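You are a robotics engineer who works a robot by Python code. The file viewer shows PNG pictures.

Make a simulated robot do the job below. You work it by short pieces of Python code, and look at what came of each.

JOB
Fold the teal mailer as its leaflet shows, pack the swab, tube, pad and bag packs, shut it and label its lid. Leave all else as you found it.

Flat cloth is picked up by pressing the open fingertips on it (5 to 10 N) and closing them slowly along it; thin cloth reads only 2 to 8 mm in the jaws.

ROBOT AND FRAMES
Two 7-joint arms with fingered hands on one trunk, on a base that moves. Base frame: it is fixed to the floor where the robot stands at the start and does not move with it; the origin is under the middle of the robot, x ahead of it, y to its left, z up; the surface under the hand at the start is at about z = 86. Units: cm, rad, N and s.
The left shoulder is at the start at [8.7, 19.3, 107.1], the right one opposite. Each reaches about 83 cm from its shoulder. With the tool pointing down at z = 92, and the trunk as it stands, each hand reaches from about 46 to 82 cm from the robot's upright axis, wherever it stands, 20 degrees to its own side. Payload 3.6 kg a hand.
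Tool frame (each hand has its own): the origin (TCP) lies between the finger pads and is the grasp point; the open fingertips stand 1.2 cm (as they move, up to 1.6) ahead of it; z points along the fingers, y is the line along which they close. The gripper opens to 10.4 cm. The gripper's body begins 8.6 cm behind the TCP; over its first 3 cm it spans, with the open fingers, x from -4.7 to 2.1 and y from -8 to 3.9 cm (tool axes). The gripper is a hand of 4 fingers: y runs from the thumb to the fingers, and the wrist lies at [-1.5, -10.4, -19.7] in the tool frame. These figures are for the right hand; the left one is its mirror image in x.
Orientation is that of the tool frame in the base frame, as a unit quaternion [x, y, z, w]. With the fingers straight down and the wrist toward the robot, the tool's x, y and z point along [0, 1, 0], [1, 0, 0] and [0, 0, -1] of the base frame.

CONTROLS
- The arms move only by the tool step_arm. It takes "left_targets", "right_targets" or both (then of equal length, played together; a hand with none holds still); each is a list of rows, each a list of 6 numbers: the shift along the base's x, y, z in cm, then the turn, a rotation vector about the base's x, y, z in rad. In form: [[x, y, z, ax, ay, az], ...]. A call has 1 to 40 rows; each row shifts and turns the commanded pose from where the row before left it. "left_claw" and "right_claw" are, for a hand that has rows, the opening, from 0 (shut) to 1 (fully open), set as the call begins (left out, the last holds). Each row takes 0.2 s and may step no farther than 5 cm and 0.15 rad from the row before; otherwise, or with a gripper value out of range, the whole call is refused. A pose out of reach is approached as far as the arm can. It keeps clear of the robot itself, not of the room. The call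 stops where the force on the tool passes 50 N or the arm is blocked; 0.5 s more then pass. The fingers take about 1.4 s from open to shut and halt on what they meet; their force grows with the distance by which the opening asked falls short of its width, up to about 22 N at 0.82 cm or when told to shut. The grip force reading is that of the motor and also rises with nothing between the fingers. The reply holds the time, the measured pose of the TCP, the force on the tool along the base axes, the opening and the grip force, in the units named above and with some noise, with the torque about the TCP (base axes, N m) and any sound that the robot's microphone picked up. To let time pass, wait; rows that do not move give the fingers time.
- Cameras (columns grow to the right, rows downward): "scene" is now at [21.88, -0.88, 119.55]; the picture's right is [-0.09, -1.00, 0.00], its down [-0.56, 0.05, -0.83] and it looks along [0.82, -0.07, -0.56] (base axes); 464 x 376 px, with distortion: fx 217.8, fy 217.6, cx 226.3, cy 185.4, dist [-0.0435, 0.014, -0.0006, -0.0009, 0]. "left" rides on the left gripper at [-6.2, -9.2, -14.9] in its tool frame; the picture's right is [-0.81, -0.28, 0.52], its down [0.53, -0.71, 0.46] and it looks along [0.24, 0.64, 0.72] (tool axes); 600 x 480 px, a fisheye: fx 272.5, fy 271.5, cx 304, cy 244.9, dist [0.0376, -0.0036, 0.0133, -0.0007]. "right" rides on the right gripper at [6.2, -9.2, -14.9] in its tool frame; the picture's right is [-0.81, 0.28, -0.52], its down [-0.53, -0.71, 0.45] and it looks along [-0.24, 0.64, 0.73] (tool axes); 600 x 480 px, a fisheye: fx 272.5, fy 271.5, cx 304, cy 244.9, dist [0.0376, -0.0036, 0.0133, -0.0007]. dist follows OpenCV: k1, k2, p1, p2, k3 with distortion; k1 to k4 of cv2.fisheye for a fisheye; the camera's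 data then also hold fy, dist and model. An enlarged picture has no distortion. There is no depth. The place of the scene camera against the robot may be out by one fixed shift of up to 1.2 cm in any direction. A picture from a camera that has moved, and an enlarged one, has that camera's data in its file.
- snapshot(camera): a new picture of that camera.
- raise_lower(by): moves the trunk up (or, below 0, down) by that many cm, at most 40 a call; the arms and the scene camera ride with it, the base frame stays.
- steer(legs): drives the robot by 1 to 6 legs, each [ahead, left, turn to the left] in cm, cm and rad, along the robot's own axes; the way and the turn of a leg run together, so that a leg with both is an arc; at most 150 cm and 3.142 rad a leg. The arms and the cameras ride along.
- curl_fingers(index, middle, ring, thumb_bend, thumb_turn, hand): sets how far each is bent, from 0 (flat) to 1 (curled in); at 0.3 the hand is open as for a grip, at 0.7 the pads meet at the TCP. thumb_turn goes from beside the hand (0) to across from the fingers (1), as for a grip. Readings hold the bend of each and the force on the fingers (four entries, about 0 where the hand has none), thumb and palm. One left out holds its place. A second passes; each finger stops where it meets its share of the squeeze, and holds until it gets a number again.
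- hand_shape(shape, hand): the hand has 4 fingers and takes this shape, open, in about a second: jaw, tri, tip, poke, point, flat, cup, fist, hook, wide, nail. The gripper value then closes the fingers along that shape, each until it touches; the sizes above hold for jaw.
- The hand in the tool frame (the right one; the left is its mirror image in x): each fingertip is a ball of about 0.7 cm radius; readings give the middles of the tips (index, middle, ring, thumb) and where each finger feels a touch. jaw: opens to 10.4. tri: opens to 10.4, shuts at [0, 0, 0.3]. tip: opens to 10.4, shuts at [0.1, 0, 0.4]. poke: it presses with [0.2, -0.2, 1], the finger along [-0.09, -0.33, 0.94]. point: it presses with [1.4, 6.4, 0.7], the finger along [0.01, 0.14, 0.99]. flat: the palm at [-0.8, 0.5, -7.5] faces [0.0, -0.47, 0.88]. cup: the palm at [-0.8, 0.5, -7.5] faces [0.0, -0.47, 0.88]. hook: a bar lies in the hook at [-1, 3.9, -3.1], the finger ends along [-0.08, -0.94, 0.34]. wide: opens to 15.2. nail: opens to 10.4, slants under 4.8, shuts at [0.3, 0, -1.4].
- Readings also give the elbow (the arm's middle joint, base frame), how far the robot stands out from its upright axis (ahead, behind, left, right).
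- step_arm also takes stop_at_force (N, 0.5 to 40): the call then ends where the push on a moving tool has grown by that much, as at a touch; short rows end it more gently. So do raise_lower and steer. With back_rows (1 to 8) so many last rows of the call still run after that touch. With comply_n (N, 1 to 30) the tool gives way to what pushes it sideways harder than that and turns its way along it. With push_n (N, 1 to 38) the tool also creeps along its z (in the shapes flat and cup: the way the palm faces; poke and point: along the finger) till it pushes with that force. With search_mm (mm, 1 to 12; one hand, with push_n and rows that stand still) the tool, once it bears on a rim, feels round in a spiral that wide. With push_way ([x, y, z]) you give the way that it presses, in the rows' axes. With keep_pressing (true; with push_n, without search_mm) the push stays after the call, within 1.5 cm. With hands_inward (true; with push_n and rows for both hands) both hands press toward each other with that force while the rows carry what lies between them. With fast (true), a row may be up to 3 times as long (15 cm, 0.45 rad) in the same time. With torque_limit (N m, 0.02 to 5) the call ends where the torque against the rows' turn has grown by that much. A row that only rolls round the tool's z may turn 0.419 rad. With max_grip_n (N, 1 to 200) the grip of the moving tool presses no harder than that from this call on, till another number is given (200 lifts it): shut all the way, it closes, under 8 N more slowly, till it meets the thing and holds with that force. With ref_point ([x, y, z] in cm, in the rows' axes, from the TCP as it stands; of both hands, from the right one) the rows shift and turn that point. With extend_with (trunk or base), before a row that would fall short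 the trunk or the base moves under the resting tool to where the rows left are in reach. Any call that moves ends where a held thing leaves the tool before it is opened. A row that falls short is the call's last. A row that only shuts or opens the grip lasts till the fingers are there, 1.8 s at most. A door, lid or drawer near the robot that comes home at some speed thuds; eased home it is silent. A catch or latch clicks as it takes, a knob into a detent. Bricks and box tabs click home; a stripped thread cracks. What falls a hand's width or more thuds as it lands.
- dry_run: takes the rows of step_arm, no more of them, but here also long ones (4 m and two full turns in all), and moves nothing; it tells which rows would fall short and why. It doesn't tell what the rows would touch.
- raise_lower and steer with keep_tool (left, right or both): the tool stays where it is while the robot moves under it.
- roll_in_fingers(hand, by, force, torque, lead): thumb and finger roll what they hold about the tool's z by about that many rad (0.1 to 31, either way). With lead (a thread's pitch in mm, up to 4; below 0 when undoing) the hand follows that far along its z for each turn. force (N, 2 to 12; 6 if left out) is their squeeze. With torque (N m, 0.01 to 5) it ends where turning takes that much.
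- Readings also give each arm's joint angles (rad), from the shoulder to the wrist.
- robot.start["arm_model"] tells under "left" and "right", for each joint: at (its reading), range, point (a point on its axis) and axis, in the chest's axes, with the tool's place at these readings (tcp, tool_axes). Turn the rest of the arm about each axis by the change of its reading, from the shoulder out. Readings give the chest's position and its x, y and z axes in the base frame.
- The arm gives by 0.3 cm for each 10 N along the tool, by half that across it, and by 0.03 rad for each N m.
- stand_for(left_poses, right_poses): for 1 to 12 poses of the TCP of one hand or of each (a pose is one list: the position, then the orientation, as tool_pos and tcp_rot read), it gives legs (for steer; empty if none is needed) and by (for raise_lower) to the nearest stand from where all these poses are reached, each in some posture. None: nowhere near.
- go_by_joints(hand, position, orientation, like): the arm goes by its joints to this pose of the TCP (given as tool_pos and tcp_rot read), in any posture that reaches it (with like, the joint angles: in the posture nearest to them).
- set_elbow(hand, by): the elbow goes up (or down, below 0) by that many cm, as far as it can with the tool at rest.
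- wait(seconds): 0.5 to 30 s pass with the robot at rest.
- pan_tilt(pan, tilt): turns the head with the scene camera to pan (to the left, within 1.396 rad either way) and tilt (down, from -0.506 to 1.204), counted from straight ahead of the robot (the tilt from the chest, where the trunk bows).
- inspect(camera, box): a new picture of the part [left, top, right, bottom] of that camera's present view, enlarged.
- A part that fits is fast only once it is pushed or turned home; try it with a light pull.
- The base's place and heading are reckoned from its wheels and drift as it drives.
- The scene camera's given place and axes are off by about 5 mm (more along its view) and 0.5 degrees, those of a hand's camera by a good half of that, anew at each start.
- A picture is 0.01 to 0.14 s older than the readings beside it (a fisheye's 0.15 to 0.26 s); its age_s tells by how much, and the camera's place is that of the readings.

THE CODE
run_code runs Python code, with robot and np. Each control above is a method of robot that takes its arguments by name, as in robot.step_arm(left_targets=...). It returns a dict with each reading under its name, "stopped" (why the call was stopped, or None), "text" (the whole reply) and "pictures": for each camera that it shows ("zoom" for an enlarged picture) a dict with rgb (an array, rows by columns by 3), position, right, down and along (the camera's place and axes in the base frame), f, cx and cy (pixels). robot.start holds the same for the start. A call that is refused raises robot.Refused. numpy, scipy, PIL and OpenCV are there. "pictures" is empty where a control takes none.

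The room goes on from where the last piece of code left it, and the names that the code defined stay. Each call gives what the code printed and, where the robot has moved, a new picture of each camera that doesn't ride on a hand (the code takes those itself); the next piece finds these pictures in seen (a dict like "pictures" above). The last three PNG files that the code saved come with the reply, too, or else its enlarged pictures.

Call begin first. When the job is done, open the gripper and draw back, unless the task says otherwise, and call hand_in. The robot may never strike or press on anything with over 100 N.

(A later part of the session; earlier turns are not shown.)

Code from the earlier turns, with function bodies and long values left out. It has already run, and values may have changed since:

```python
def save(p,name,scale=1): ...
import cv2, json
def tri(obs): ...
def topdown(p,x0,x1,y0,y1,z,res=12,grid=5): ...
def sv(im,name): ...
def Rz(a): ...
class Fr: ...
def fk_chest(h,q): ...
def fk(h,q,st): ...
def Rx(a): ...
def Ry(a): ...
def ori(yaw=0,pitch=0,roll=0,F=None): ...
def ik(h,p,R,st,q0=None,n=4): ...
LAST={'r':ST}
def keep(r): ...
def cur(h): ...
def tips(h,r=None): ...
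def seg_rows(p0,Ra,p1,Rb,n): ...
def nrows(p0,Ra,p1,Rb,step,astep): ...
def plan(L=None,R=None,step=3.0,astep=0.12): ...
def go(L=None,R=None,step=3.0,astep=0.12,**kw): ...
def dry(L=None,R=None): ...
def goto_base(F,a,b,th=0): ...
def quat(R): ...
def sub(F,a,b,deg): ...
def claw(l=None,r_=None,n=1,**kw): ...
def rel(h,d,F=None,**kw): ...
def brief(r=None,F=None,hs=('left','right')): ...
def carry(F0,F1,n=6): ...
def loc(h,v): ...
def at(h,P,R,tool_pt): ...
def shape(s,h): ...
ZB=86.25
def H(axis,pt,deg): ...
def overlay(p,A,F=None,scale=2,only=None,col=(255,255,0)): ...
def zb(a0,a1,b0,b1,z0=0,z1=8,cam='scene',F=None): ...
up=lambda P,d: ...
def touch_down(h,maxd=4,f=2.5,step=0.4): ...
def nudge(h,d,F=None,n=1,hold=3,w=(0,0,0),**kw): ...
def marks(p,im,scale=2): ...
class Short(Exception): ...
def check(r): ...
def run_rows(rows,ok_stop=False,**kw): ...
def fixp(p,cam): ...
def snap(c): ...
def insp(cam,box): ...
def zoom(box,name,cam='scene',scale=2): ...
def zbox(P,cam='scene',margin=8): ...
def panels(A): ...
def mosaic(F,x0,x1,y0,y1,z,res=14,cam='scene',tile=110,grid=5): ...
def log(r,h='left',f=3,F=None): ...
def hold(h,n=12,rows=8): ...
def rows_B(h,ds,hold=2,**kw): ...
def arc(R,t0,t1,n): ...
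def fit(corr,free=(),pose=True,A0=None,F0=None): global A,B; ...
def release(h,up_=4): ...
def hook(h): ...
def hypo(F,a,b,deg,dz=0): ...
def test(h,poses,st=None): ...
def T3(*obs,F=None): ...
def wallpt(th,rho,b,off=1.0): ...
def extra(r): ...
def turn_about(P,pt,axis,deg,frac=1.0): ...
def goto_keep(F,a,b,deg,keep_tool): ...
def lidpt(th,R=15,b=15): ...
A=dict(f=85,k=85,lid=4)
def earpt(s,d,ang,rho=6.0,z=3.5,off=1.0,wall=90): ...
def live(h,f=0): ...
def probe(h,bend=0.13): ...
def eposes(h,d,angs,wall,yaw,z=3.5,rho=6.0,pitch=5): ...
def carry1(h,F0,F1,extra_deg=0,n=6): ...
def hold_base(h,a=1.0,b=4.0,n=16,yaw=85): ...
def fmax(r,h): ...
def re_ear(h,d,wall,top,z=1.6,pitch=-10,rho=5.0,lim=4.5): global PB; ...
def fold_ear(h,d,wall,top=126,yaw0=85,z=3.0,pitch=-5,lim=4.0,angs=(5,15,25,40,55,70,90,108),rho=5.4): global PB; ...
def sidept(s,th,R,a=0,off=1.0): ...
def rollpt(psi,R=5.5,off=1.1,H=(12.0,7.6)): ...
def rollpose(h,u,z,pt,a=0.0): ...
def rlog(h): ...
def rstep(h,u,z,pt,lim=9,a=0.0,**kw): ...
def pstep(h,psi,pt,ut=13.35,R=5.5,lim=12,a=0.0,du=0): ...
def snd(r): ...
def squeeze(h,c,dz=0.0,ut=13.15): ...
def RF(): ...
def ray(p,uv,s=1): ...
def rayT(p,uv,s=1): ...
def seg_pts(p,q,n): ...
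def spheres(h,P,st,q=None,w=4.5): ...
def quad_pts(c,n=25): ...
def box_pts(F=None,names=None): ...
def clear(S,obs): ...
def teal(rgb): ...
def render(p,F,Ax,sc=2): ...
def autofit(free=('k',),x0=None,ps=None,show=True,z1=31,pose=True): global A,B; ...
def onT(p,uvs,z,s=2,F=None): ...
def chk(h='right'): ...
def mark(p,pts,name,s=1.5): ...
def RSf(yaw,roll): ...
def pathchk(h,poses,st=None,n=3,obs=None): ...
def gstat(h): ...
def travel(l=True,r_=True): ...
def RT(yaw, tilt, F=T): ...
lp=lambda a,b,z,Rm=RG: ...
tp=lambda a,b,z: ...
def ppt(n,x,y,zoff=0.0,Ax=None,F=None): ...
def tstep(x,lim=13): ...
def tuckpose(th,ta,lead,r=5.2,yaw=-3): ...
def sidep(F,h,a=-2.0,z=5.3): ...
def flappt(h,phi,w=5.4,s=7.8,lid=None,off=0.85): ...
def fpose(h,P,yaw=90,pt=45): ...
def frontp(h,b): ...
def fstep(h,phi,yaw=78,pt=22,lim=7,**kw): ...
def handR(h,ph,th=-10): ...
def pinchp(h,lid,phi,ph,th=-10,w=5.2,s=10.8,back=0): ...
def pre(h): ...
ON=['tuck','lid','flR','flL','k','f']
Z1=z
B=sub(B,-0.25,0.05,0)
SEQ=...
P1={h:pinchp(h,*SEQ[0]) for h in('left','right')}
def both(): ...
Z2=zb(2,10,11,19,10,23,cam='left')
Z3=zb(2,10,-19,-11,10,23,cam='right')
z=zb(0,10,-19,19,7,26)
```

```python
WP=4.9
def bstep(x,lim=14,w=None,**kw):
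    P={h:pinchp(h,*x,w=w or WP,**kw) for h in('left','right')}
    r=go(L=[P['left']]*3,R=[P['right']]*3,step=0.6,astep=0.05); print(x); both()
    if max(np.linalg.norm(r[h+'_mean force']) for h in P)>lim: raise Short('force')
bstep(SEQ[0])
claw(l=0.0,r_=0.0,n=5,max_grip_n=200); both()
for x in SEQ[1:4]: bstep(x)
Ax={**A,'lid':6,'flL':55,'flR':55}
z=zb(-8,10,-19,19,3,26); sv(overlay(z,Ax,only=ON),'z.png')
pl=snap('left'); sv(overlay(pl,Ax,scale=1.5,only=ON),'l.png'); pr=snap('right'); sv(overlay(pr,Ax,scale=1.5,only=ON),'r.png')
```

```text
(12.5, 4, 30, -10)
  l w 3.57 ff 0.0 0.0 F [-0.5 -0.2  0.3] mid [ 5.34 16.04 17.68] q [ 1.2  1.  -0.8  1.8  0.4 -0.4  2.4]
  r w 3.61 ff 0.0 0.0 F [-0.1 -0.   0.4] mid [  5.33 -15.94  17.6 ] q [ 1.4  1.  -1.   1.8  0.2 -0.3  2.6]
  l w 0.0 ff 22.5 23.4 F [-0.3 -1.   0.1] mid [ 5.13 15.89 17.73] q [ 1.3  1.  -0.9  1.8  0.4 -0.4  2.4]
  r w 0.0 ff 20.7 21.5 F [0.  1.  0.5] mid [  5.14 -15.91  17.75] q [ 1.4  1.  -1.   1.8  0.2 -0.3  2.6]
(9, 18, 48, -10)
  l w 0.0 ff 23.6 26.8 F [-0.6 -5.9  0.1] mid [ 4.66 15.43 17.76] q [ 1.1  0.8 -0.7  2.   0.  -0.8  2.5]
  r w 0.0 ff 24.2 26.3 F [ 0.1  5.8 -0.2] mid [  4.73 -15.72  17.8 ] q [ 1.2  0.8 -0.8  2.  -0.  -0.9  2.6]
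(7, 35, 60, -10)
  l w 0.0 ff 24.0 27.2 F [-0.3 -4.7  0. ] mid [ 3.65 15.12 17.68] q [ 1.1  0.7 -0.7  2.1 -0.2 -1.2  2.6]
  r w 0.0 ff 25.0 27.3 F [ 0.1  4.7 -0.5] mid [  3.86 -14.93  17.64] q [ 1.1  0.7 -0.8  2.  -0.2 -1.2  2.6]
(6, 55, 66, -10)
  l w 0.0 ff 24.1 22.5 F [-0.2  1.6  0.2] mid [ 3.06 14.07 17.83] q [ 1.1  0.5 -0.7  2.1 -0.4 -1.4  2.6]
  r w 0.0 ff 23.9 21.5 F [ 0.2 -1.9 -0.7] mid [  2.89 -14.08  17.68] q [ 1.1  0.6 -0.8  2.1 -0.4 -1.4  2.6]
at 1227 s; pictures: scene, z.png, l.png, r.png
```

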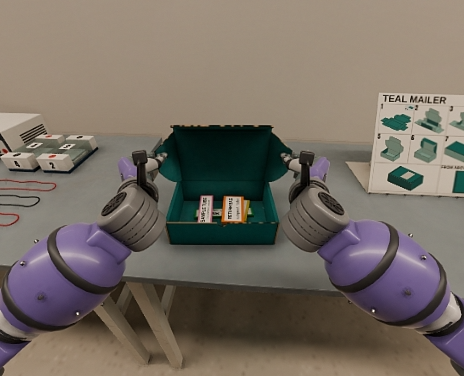

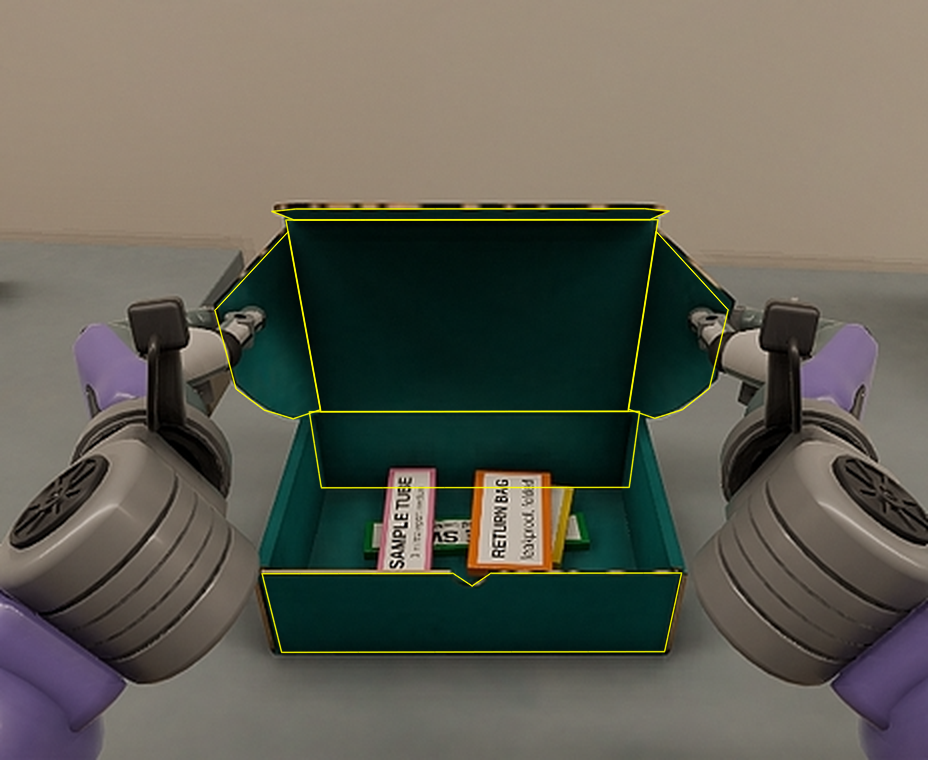

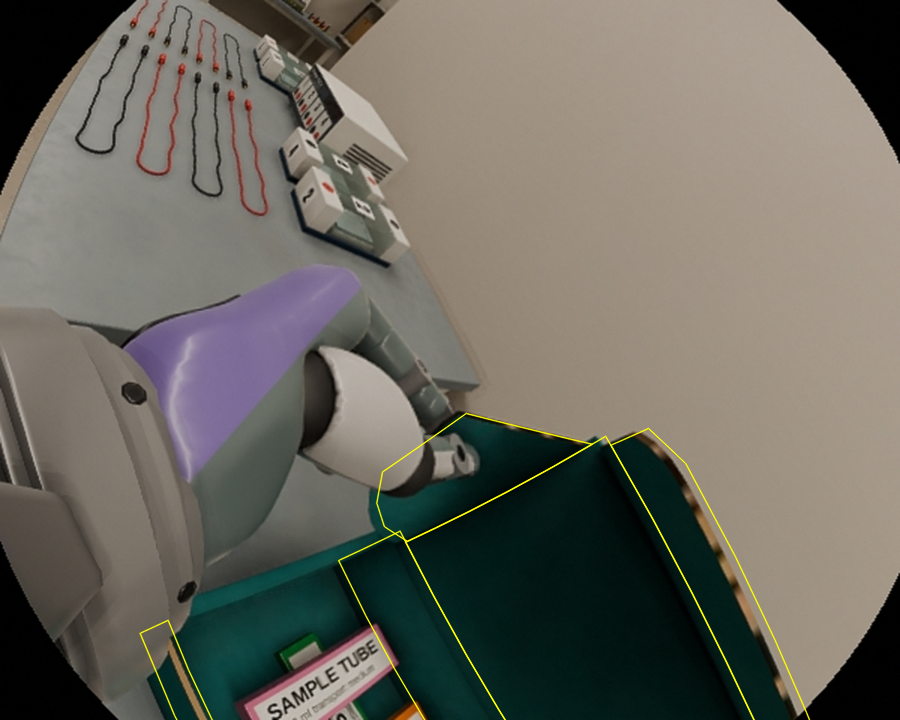

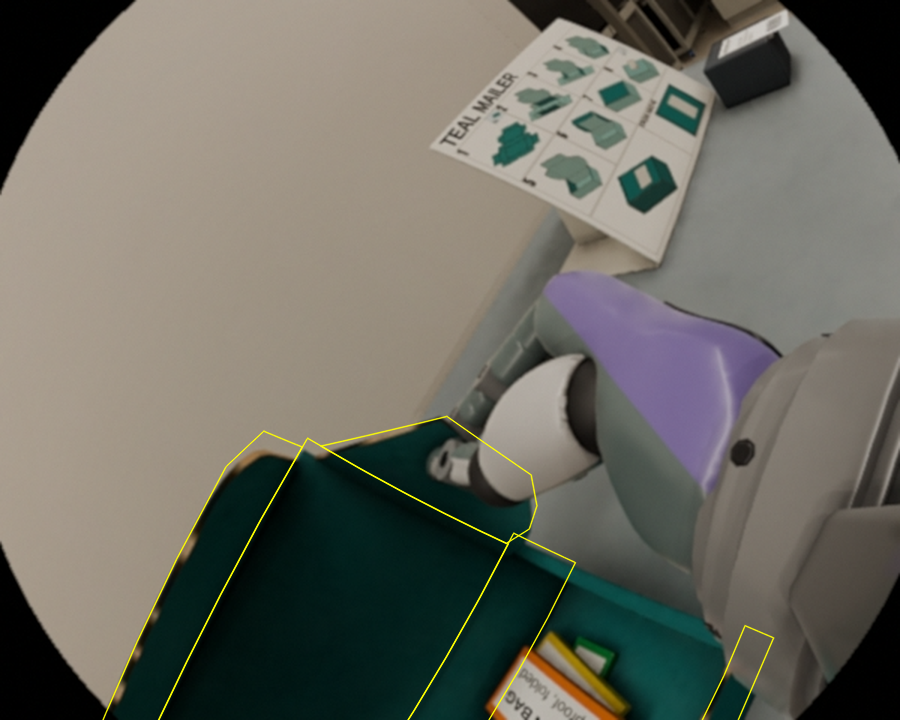

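```python
for x in [(6,75,68,-10),(6,93,69,-10)]: bstep(x)
Ax={**A,'lid':6,'flL':93,'flR':93}
z=zb(-8,10,-15,15,3,26); sv(overlay(z,Ax,only=ON),'z.png'); save(z,'z0.png',2)
pl=snap('left'); sv(overlay(pl,Ax,scale=1.5,only=ON),'l.png')
```

```text
(6, 75, 68, -10)
  l w 0.0 ff 25.7 21.7 F [-0.2  4.6  0.2] mid [ 2.28 12.54 17.64] q [ 1.1  0.5 -0.8  2.1 -0.4 -1.4  2.6]
  r w 0.0 ff 24.9 20.9 F [-0.3 -4.6 -0.1] mid [  2.22 -12.5   17.86] q [ 1.1  0.5 -0.8  2.1 -0.4 -1.5  2.6]
(6, 93, 69, -10)
  l w 0.0 ff 31.5 24.6 F [-0.5  7.1  1.3] mid [ 2.17 11.11 17.61] q [ 1.1  0.4 -0.8  2.1 -0.5 -1.5  2.6]
  r w 0.0 ff 31.3 23.7 F [-0.2 -8.1  0.1] mid [  2.07 -11.05  17.55] q [ 1.1  0.5 -0.9  2.  -0.5 -1.5  2.6]
at 1230 s; pictures: scene, z.png, z0.png, l.png
```

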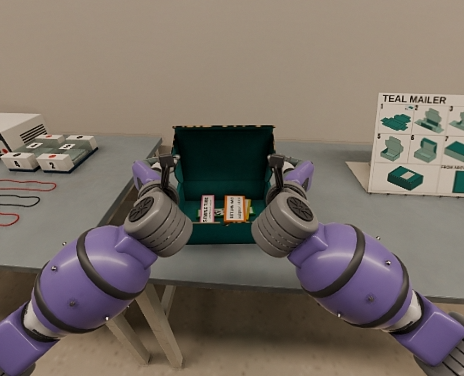

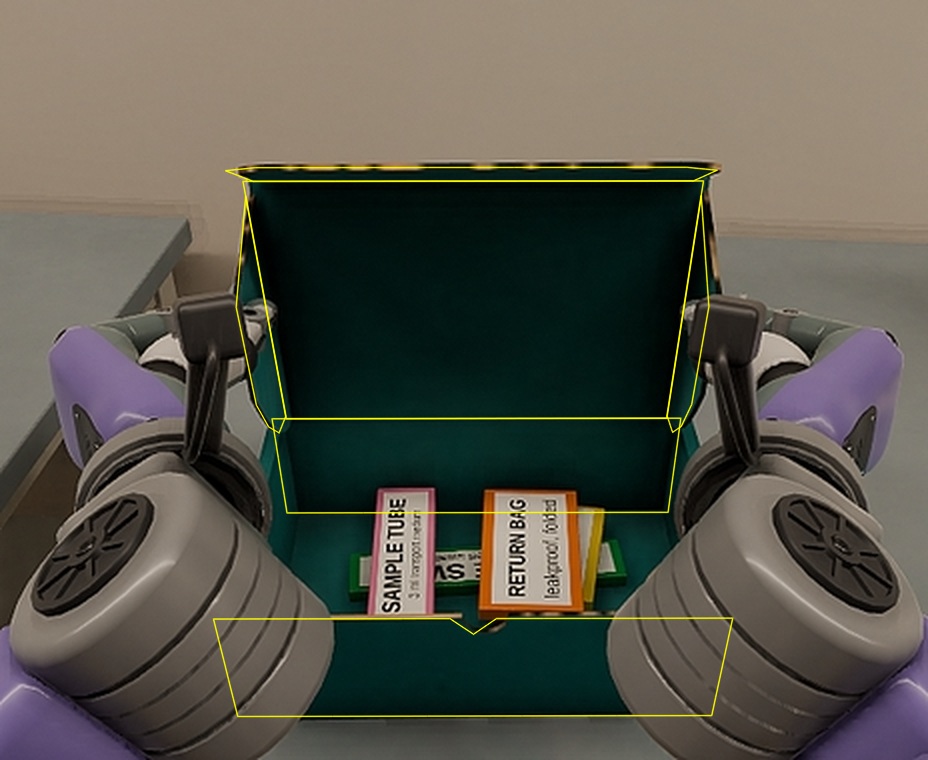

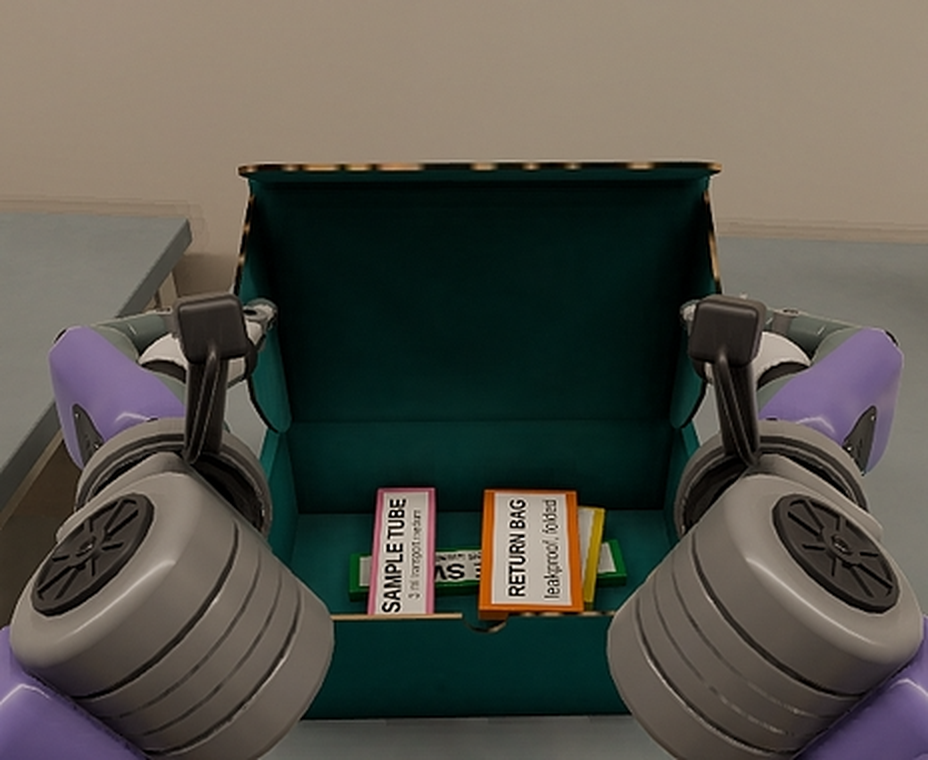

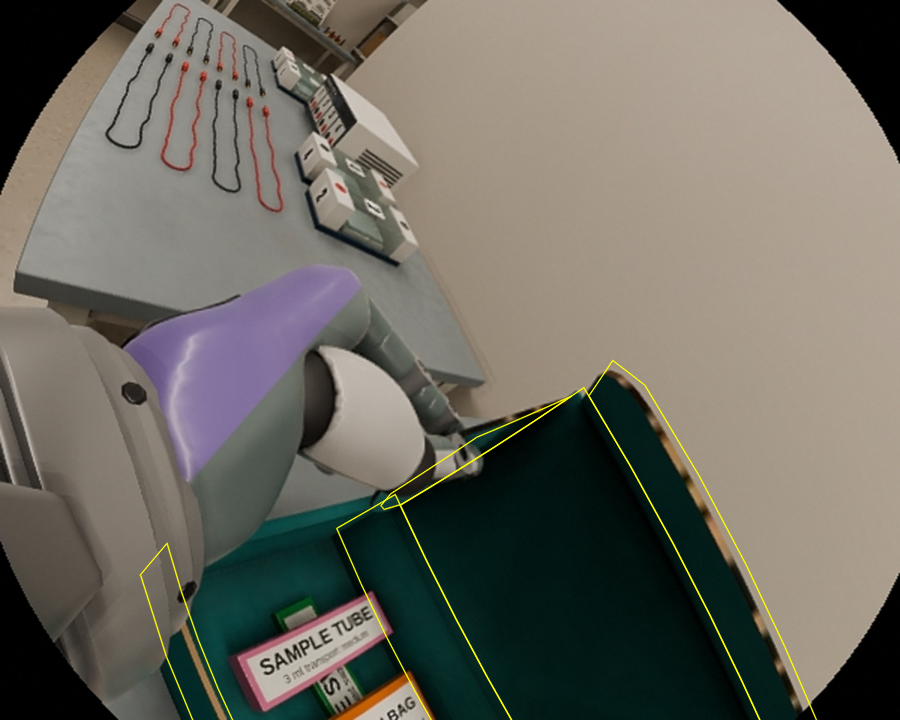

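```python
Z1=zb(2,9,8,14,5,14); save(Z1,'zl.png',1.5); Z2=zb(2,9,-14,-8,5,14); save(Z2,'zr.png',1.5)
Z3=zb(2,9,9,14,5,11,cam='left'); Z4=zb(2,9,-14,-9,5,11,cam='right')
sv(np.hstack([Z3['rgb'],Z4['rgb']]),'h.png'); Z0=z
```

```text
at 1230 s; pictures: zl.png, zr.png, h.png
```

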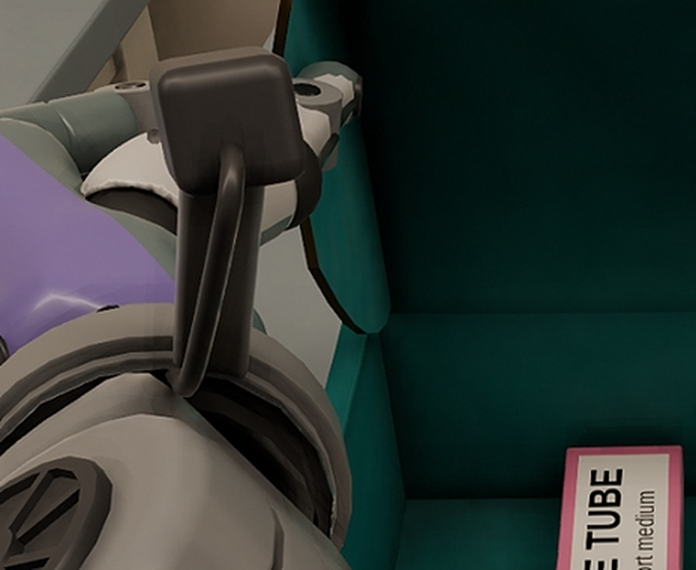

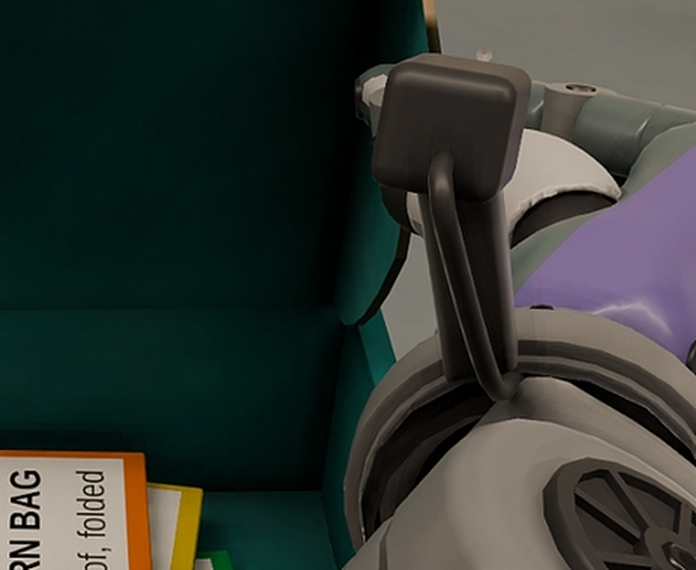

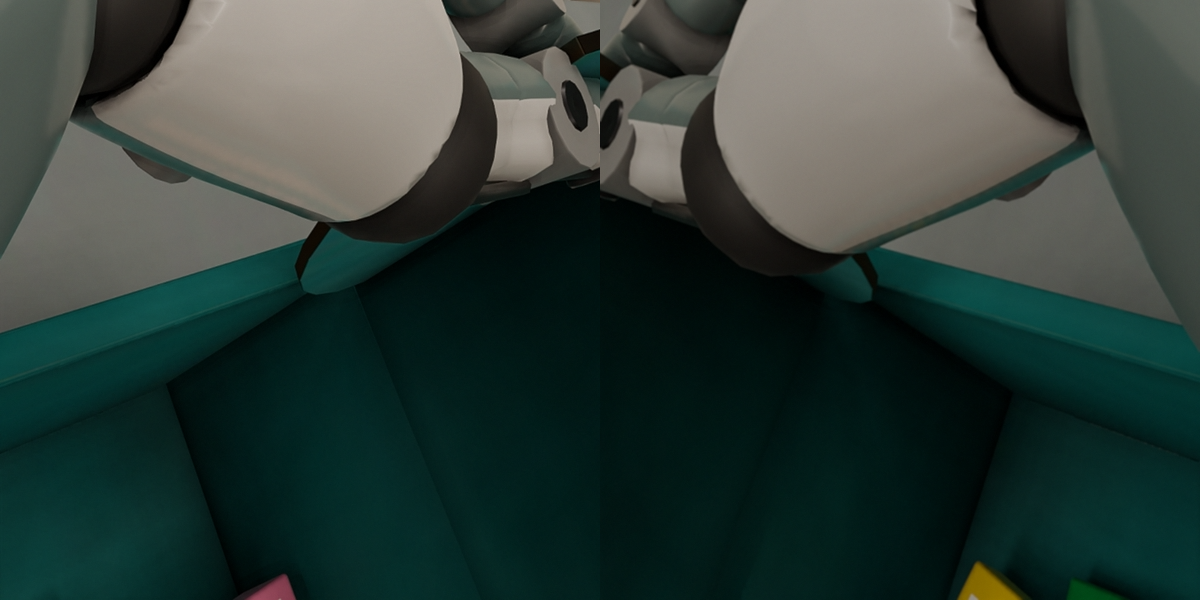

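```python
print('notch',onT(Z0,[(463,615),(513,615)],ZB+7.2,2,F=B))
print('rear floor L',onT(Z1,[(405,499)],ZB,1.5,F=B),'R',onT(Z2,[(322,491)],ZB,1.5,F=B))
print('rear top L',onT(Z1,[(381,335)],ZB+7.5,1.5,F=B),'R',onT(Z2,[(345,325)],ZB+7.5,1.5,F=B))
print('cam L floor',onT(Z3,[(167,384)],ZB,1,F=B),'top edge',onT(Z3,[(0,385),(290,283)],ZB+7.5,1,F=B))
print('cam R floor',onT(Z4,[(1012-600,391)],ZB,1,F=B),'top edge',onT(Z4,[(599,381),(285,285)],ZB+7.5,1,F=B))
for i in range(3):
    keep(robot.wait(seconds=0.5)); print([ (B.l(tips(h))[[0,3]]).round(2).tolist() for h in('left','right')])
```

```text
notch [[-7.74  0.46 93.45]
 [-7.74 -1.89 93.45]]
rear floor L [[ 7.72 11.3  86.25]] R [[  8.05 -11.89  86.25]]
rear top L [[ 6.19 10.89 93.75]] R [[  6.61 -11.58  93.75]]
cam L floor [[ 7.12 11.49 86.25]] top edge [[-1.89 11.42 93.75]
 [ 4.81 11.53 93.75]]
cam R floor [[  7.79 -11.14  86.25]] top edge [[ -1.83 -11.37  93.75]
 [  5.58 -11.31  93.75]]
[[[2.35, 11.73, 103.8], [1.98, 10.49, 103.91]], [[2.29, -11.52, 103.8], [1.87, -10.53, 103.8]]]
[[[2.34, 11.73, 103.8], [1.85, 10.61, 103.88]], [[2.29, -11.52, 103.79], [1.87, -10.53, 103.79]]]
[[[2.34, 11.73, 103.8], [1.85, 10.61, 103.88]], [[2.29, -11.52, 103.79], [1.87, -10.53, 103.79]]]
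at 1231 s; pictures: scene
```

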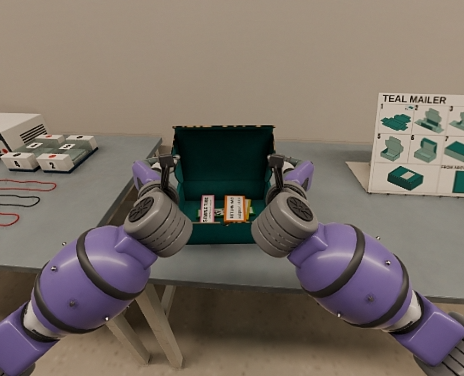

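```python
for x in [(6,97,70,-10),(16,97,70,-10),(25,97,70,-10),(33,96,70,-10)]: bstep(x,lim=15)
Ax={**A,'lid':33,'flL':96,'flR':96}
z=zb(-8,10,-15,15,3,24); sv(overlay(z,Ax,only=ON),'z.png')
pl=snap('left'); sv(overlay(pl,Ax,scale=1.5,only=ON),'l.png'); pr=snap('right'); sv(overlay(pr,Ax,scale=1.5,only=ON),'r.png')
```

```text
(6, 97, 70, -10)
  l w 0.0 ff 35.6 25.5 F [ 0.2 10.1  0.4] mid [ 2.31 10.81 17.72] q [ 1.1  0.4 -0.8  2.1 -0.5 -1.5  2.6]
  r w 0.0 ff 36.7 26.3 F [ 0.5 -9.7  0.4] mid [  2.14 -10.61  17.66] q [ 1.2  0.4 -0.9  2.  -0.5 -1.5  2.6]
(16, 97, 70, -10)
  l w 0.0 ff 37.8 27.2 F [ 0.1 10.8  2.9] mid [ 0.5  10.7  16.68] q [ 1.1  0.4 -0.8  2.1 -0.6 -1.5  2.6]
  r w 0.0 ff 37.6 27.2 F [  0.1 -10.5   2. ] mid [  0.44 -10.49  16.56] q [ 1.1  0.5 -0.9  2.1 -0.5 -1.5  2.6]
(25, 97, 70, -10)
  l w 0.0 ff 36.8 26.9 F [-2.4 10.3  7. ] mid [-0.89 10.63 15.4 ] q [ 1.   0.5 -0.8  2.1 -0.6 -1.5  2.6]
  r w 0.0 ff 36.3 26.9 F [ 0.7 -9.6  1.6] mid [ -0.9  -10.62  15.04] q [ 1.1  0.5 -0.9  2.1 -0.6 -1.5  2.7]
(33, 96, 70, -10)
  l w 0.0 ff 34.7 28.2 F [-2.8  8.4  8.5] mid [-1.81 10.59 13.99] q [ 1.   0.5 -0.8  2.1 -0.6 -1.5  2.6]
  r w 0.0 ff 34.8 26.1 F [-0.8 -8.9  2.1] mid [ -2.07 -10.56  13.76] q [ 1.   0.5 -0.9  2.1 -0.6 -1.6  2.7]
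at 1236 s; pictures: scene, z.png, l.png, r.png
```

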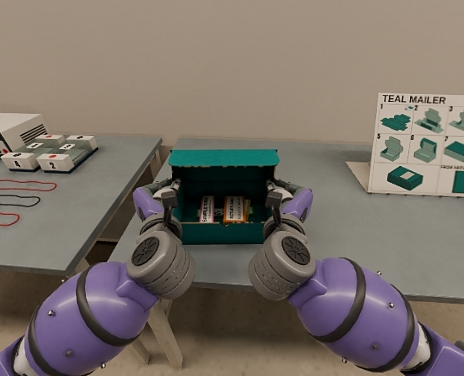

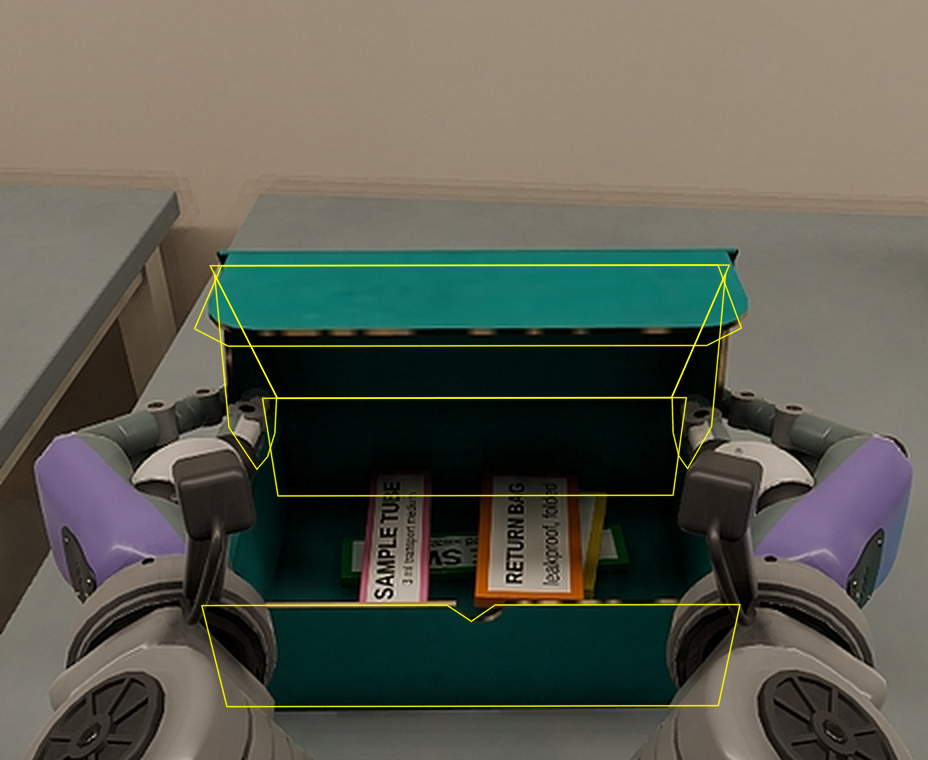

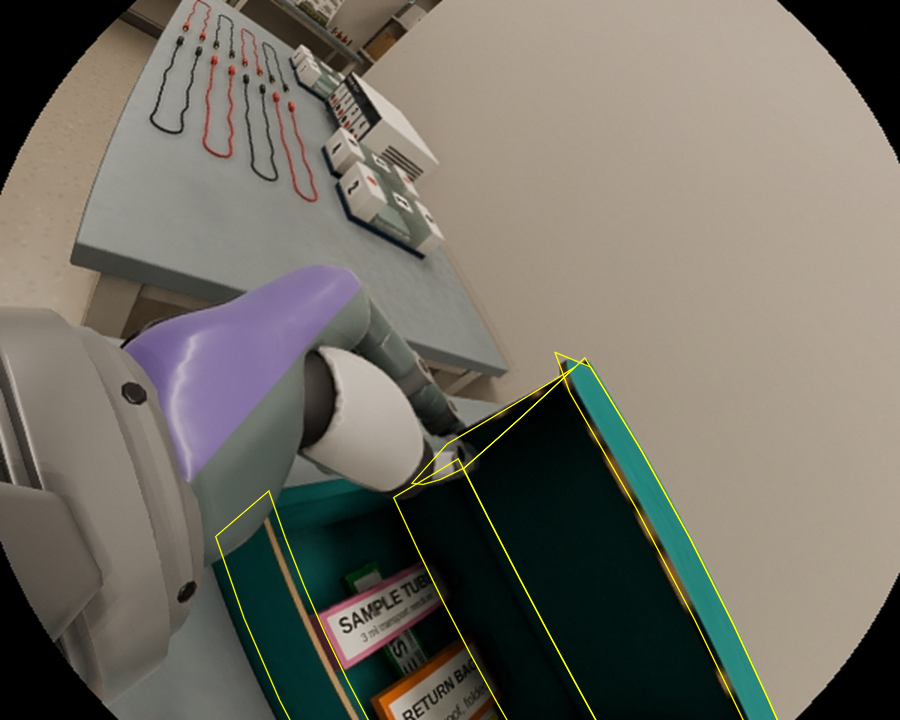

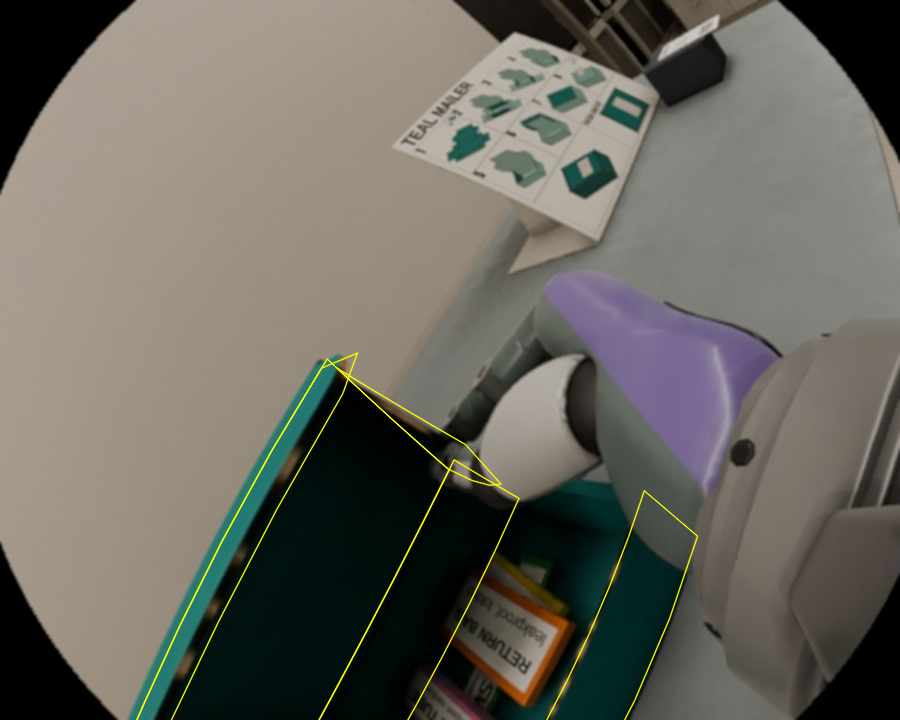

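```python
def bright(rgb,g=0.55): return (255*(rgb/255.)**g).astype(np.uint8)
Z3=zb(0,9,10,12,4,11,cam='right'); Z4=zb(0,9,-12,-10,4,11,cam='left')
sv(np.hstack([bright(Z3['rgb']),bright(Z4['rgb'])]),'h.png')
Z1=zb(0,9,9,14,4,12); Z2=zb(0,9,-14,-9,4,12); sv(cv2.resize(np.hstack([bright(Z1['rgb']),bright(Z2['rgb'])]),None,fx=1.4,fy=1.4),'s.png')
```

```text
at 1236 s; pictures: h.png, s.png
```

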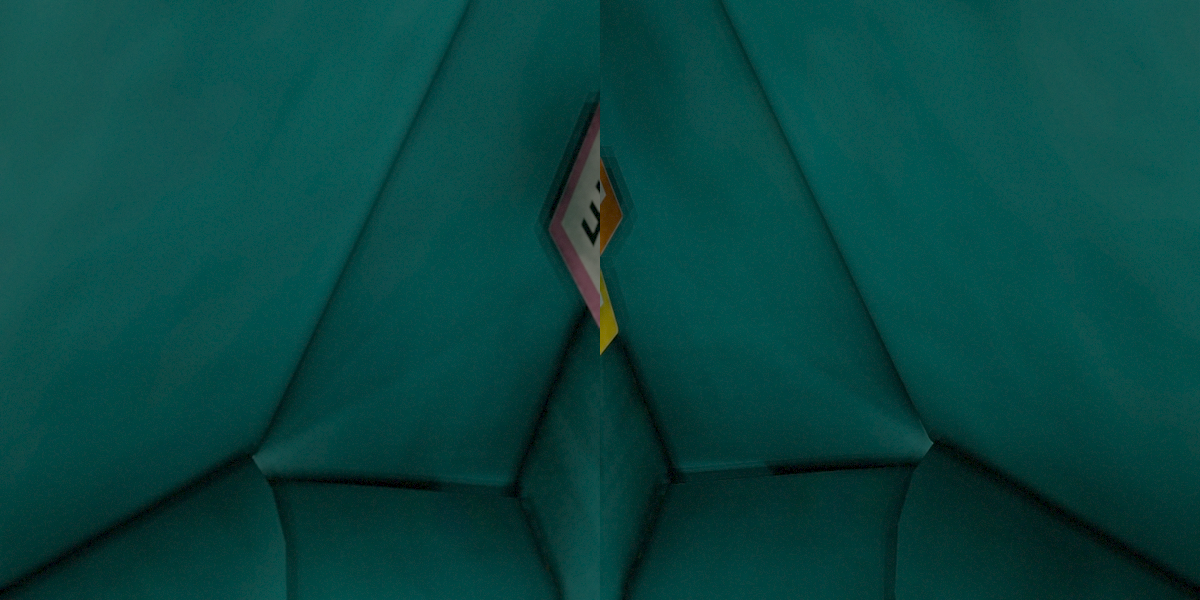

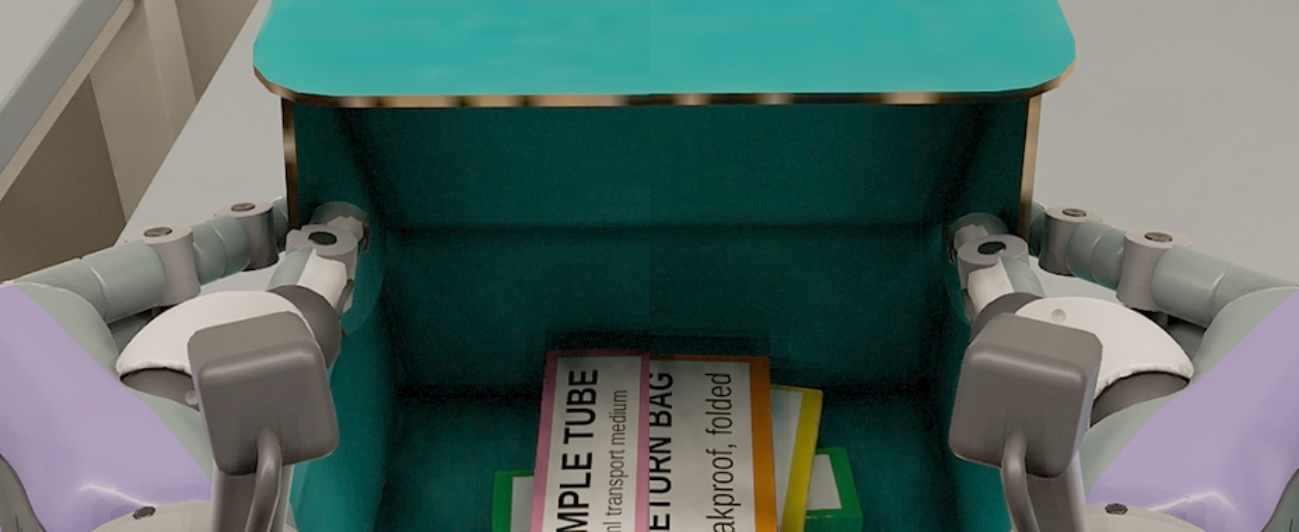

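```python
r=claw(l=0.0,r_=0.0,n=3,max_grip_n=12); both()
for x in [(39,93,72,-10),(46,92,72,-10)]: bstep(x,lim=15,s=10.9)
Ax={**A,'lid':44,'flL':92,'flR':92}
z=zb(-10,10,-15,15,3,24); sv(overlay(z,Ax,only=ON),'z.png')
pl=snap('left'); sv(overlay(pl,Ax,scale=1.5,only=ON),'l.png')
```

```text
l w 0.0 ff 23.0 18.7 F [-2.6  7.5  8.5] mid [-1.83 10.54 13.9 ] q [ 1.   0.5 -0.8  2.1 -0.6 -1.5  2.6]
  r w 0.0 ff 22.8 16.4 F [-0.2 -7.6  1. ] mid [ -1.94 -10.38  13.8 ] q [ 1.   0.5 -0.9  2.1 -0.6 -1.5  2.7]
(39, 93, 72, -10)
  l w 0.0 ff 17.6 16.9 F [-0.6  3.6  6.6] mid [-2.61 10.75 12.77] q [ 0.9  0.5 -0.9  2.1 -0.7 -1.5  2.6]
  r w 0.0 ff 18.7 15.0 F [-0.4 -3.9 -0. ] mid [ -2.66 -10.52  12.94] q [ 1.   0.5 -0.9  2.1 -0.6 -1.6  2.7]
(46, 92, 72, -10)
  l w 0.0 ff 16.9 14.2 F [-1.7  2.9  6.6] mid [-3.03 10.92 11.56] q [ 0.9  0.5 -0.9  2.1 -0.7 -1.5  2.7]
  r w 0.0 ff 17.5 15.9 F [ 0.2 -3.1 -0.3] mid [ -3.25 -10.94  11.58] q [ 1.   0.5 -0.9  2.1 -0.7 -1.5  2.7]
at 1239 s; pictures: scene, z.png, l.png
```

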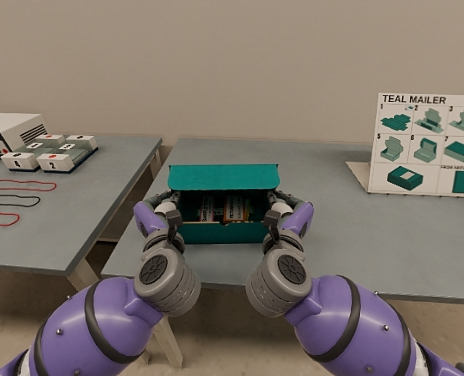

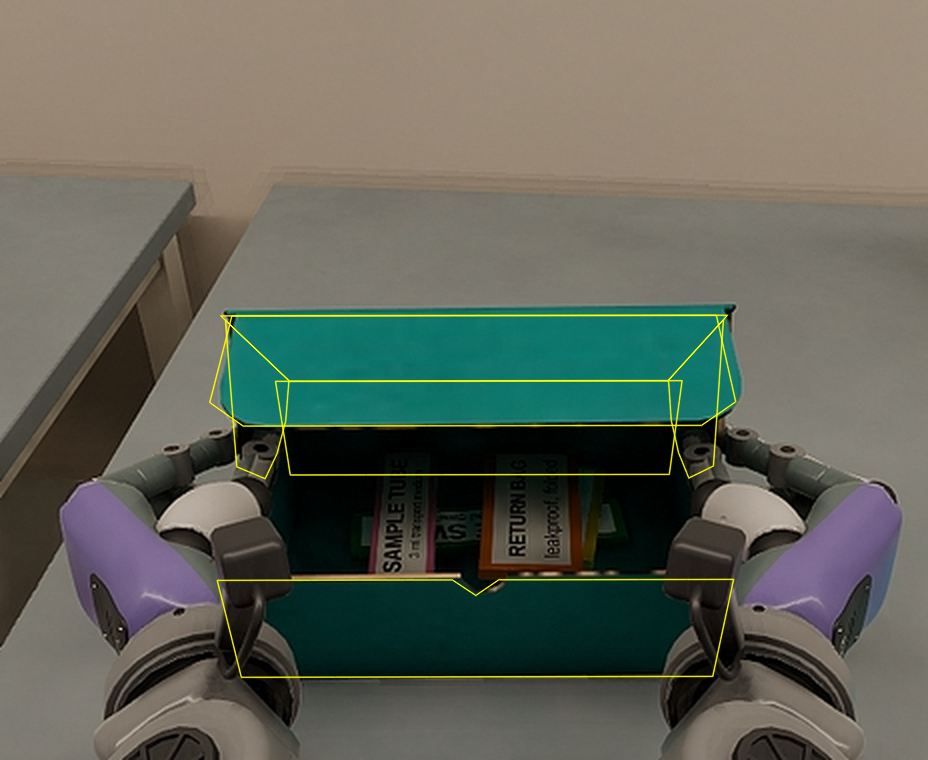

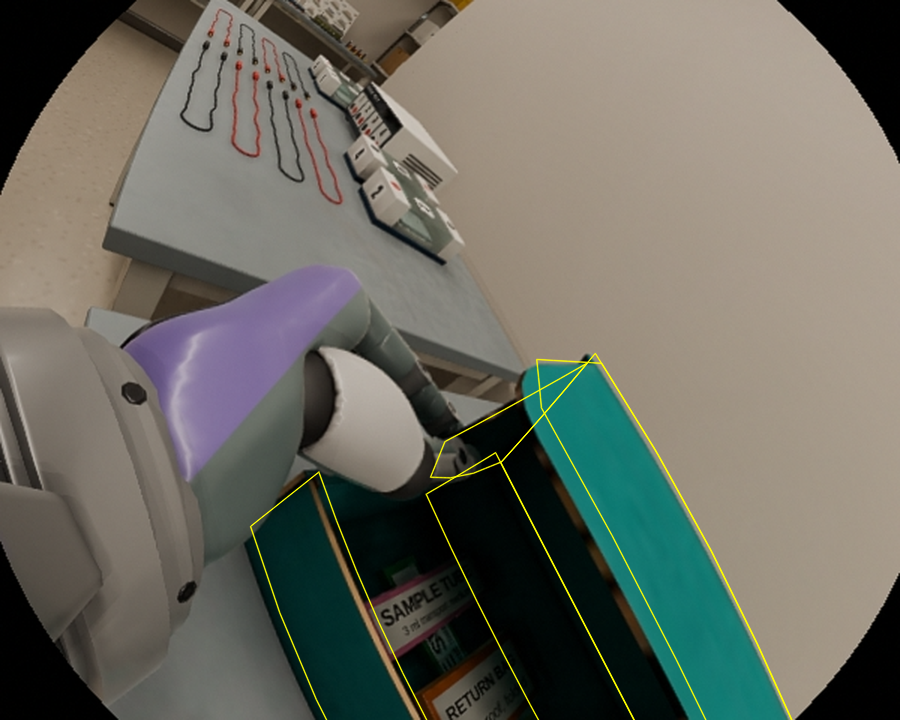

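```python
bstep((51,91,72,-10),lim=15,s=10.9)
keep(robot.wait(seconds=2))
r=claw(l=0.3,r_=0.3,n=4); both()
pl=snap('left'); sv(overlay(pl,{**A,'lid':40,'flL':89,'flR':89},scale=1.5,only=ON),'l.png')
def back(h,d):
    p0,R0_=cur(h); sg=1 if h=='left' else -1; return (p0+B.R@np.array([d[0],sg*d[1],d[2]]),R0_)
go(L=[back('left',[-4,0.3,0.3]),back('left',[-11,3,1])],R=[back('right',[-4,0.3,0.3]),back('right',[-11,3,1])],step=1); both()
go(L=[back('left',[0,12,3])],R=[back('right',[0,12,3])],step=2)
A.update(lid=38,flL=89,flR=89)
ps=autofit(free=('lid','tuck'),ps=[zb(-12,12,-14,14,0,24)])
pl=snap('left'); sv(overlay(pl,A,scale=1.5,only=ON),'l2.png')
```

```text
(51, 91, 72, -10)
  l w 0.0 ff 16.7 14.0 F [-0.1  2.6  6.1] mid [-3.49 10.98 10.28] q [ 0.9  0.5 -0.9  2.1 -0.7 -1.5  2.7]
  r w 0.0 ff 18.4 16.6 F [ 0.1 -3.3 -0.1] mid [ -3.55 -10.73  10.76] q [ 0.9  0.5 -0.9  2.1 -0.7 -1.5  2.7]
  l w 3.32 ff 0.0 0.0 F [0.2 0.5 0.9] mid [-3.48 11.19 10.52] q [ 0.9  0.5 -0.9  2.1 -0.7 -1.5  2.7]
  r w 3.39 ff 0.0 0.0 F [-0.1 -0.6  0. ] mid [ -3.38 -11.11  10.41] q [ 0.9  0.5 -0.9  2.1 -0.7 -1.5  2.7]
  l w 3.32 ff 0.1 0.0 F [-0.4  0.5 -0.5] mid [-14.31  13.91  11.  ] q [ 0.6  0.6 -0.9  2.5 -0.9 -1.6  2.7]
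  r w 3.39 ff 0.0 0.0 F [-1.  -0.1  0.5] mid [-14.31 -14.09  11.39] q [ 0.6  0.6 -0.9  2.5 -0.9 -1.6  2.6]
  >> left hand out of reach, approached as far as the arm can : row 2 (row 2: joint 4 at its end (1 is at the shoulder); short by 1.8 cm and 0.0 rad)
Traceback (most recent call last):
  File "code193", line 8, in <module>
    go(L=[back('left',[0,12,3])],R=[back('right',[0,12,3])],step=2)
    ~~^^^^^^^^^^^^^^^^^^^^^^^^^^^^^^^^^^^^^^^^^^^^^^^^^^^^^^^^^^^^^
  File "code14", line 45, in go
    return run_rows(plan(L,R,step,astep),**kw)
  File "code29", line 15, in run_rows
    check(r)
    ~~~~~^^^
  File "code29", line 6, in check
    print('  >>',k,':',r[k]); raise Short(k)
                              ^^^^^^^^^^^^^^
Short: left hand out of reach, approached as far as the arm can
at 1249 s; pictures: scene, l.png
```

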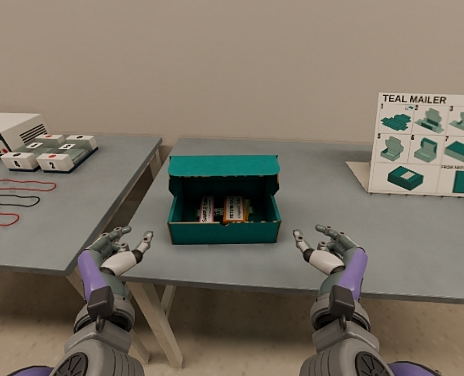

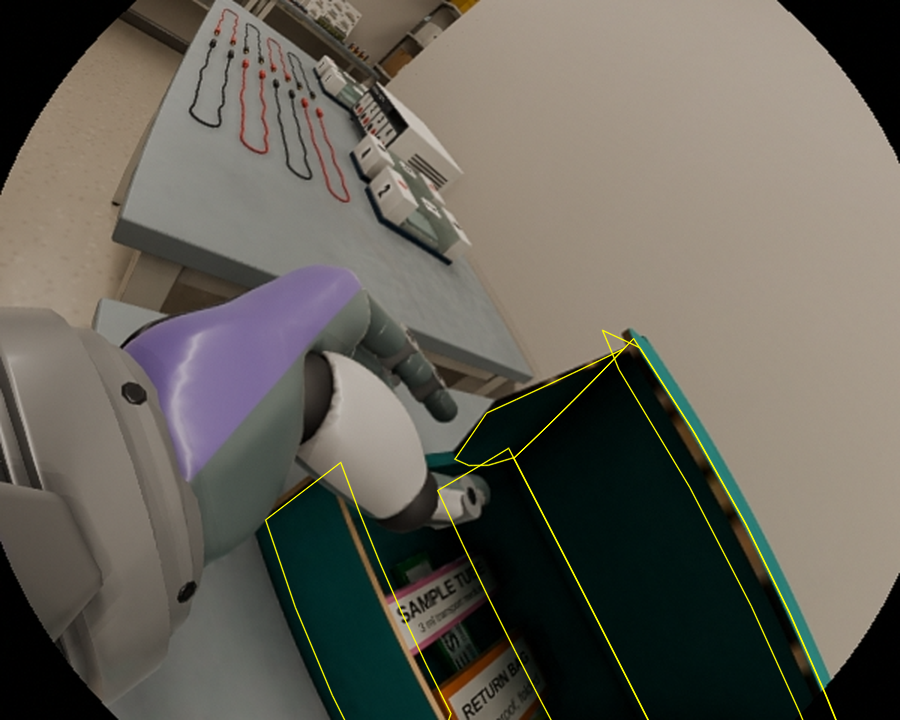

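```python
A.update(lid=38,flL=89,flR=89,tuck=54)
ps=autofit(free=('lid','tuck'),ps=[zb(-12,12,-14,14,0,24)])
pl=snap('left'); sv(overlay(pl,A,scale=1.5,only=ON),'l.png'); pr=snap('right'); sv(overlay(pr,A,scale=1.5,only=ON),'r.png')
both()
```

```text
shift [ 0.07 -0.3   0.93] {'lid': np.float64(35.7), 'tuck': np.float64(59.4)} miss 0.370 B in T [ 17.14 -26.76] 5.5
  l w 3.32 ff 0.0 0.0 F [-0.2 -0.2  0.3] mid [-14.17  16.14  11.32] q [ 0.6  0.7 -0.8  2.5 -0.8 -1.6  2.7]
  r w 3.37 ff 0.0 0.0 F [-0.2 -0.3 -0.9] mid [-14.53 -15.24  11.71] q [ 0.6  0.7 -0.9  2.5 -0.8 -1.6  2.7]
at 1249 s; pictures: fit.png, l.png, r.png
```

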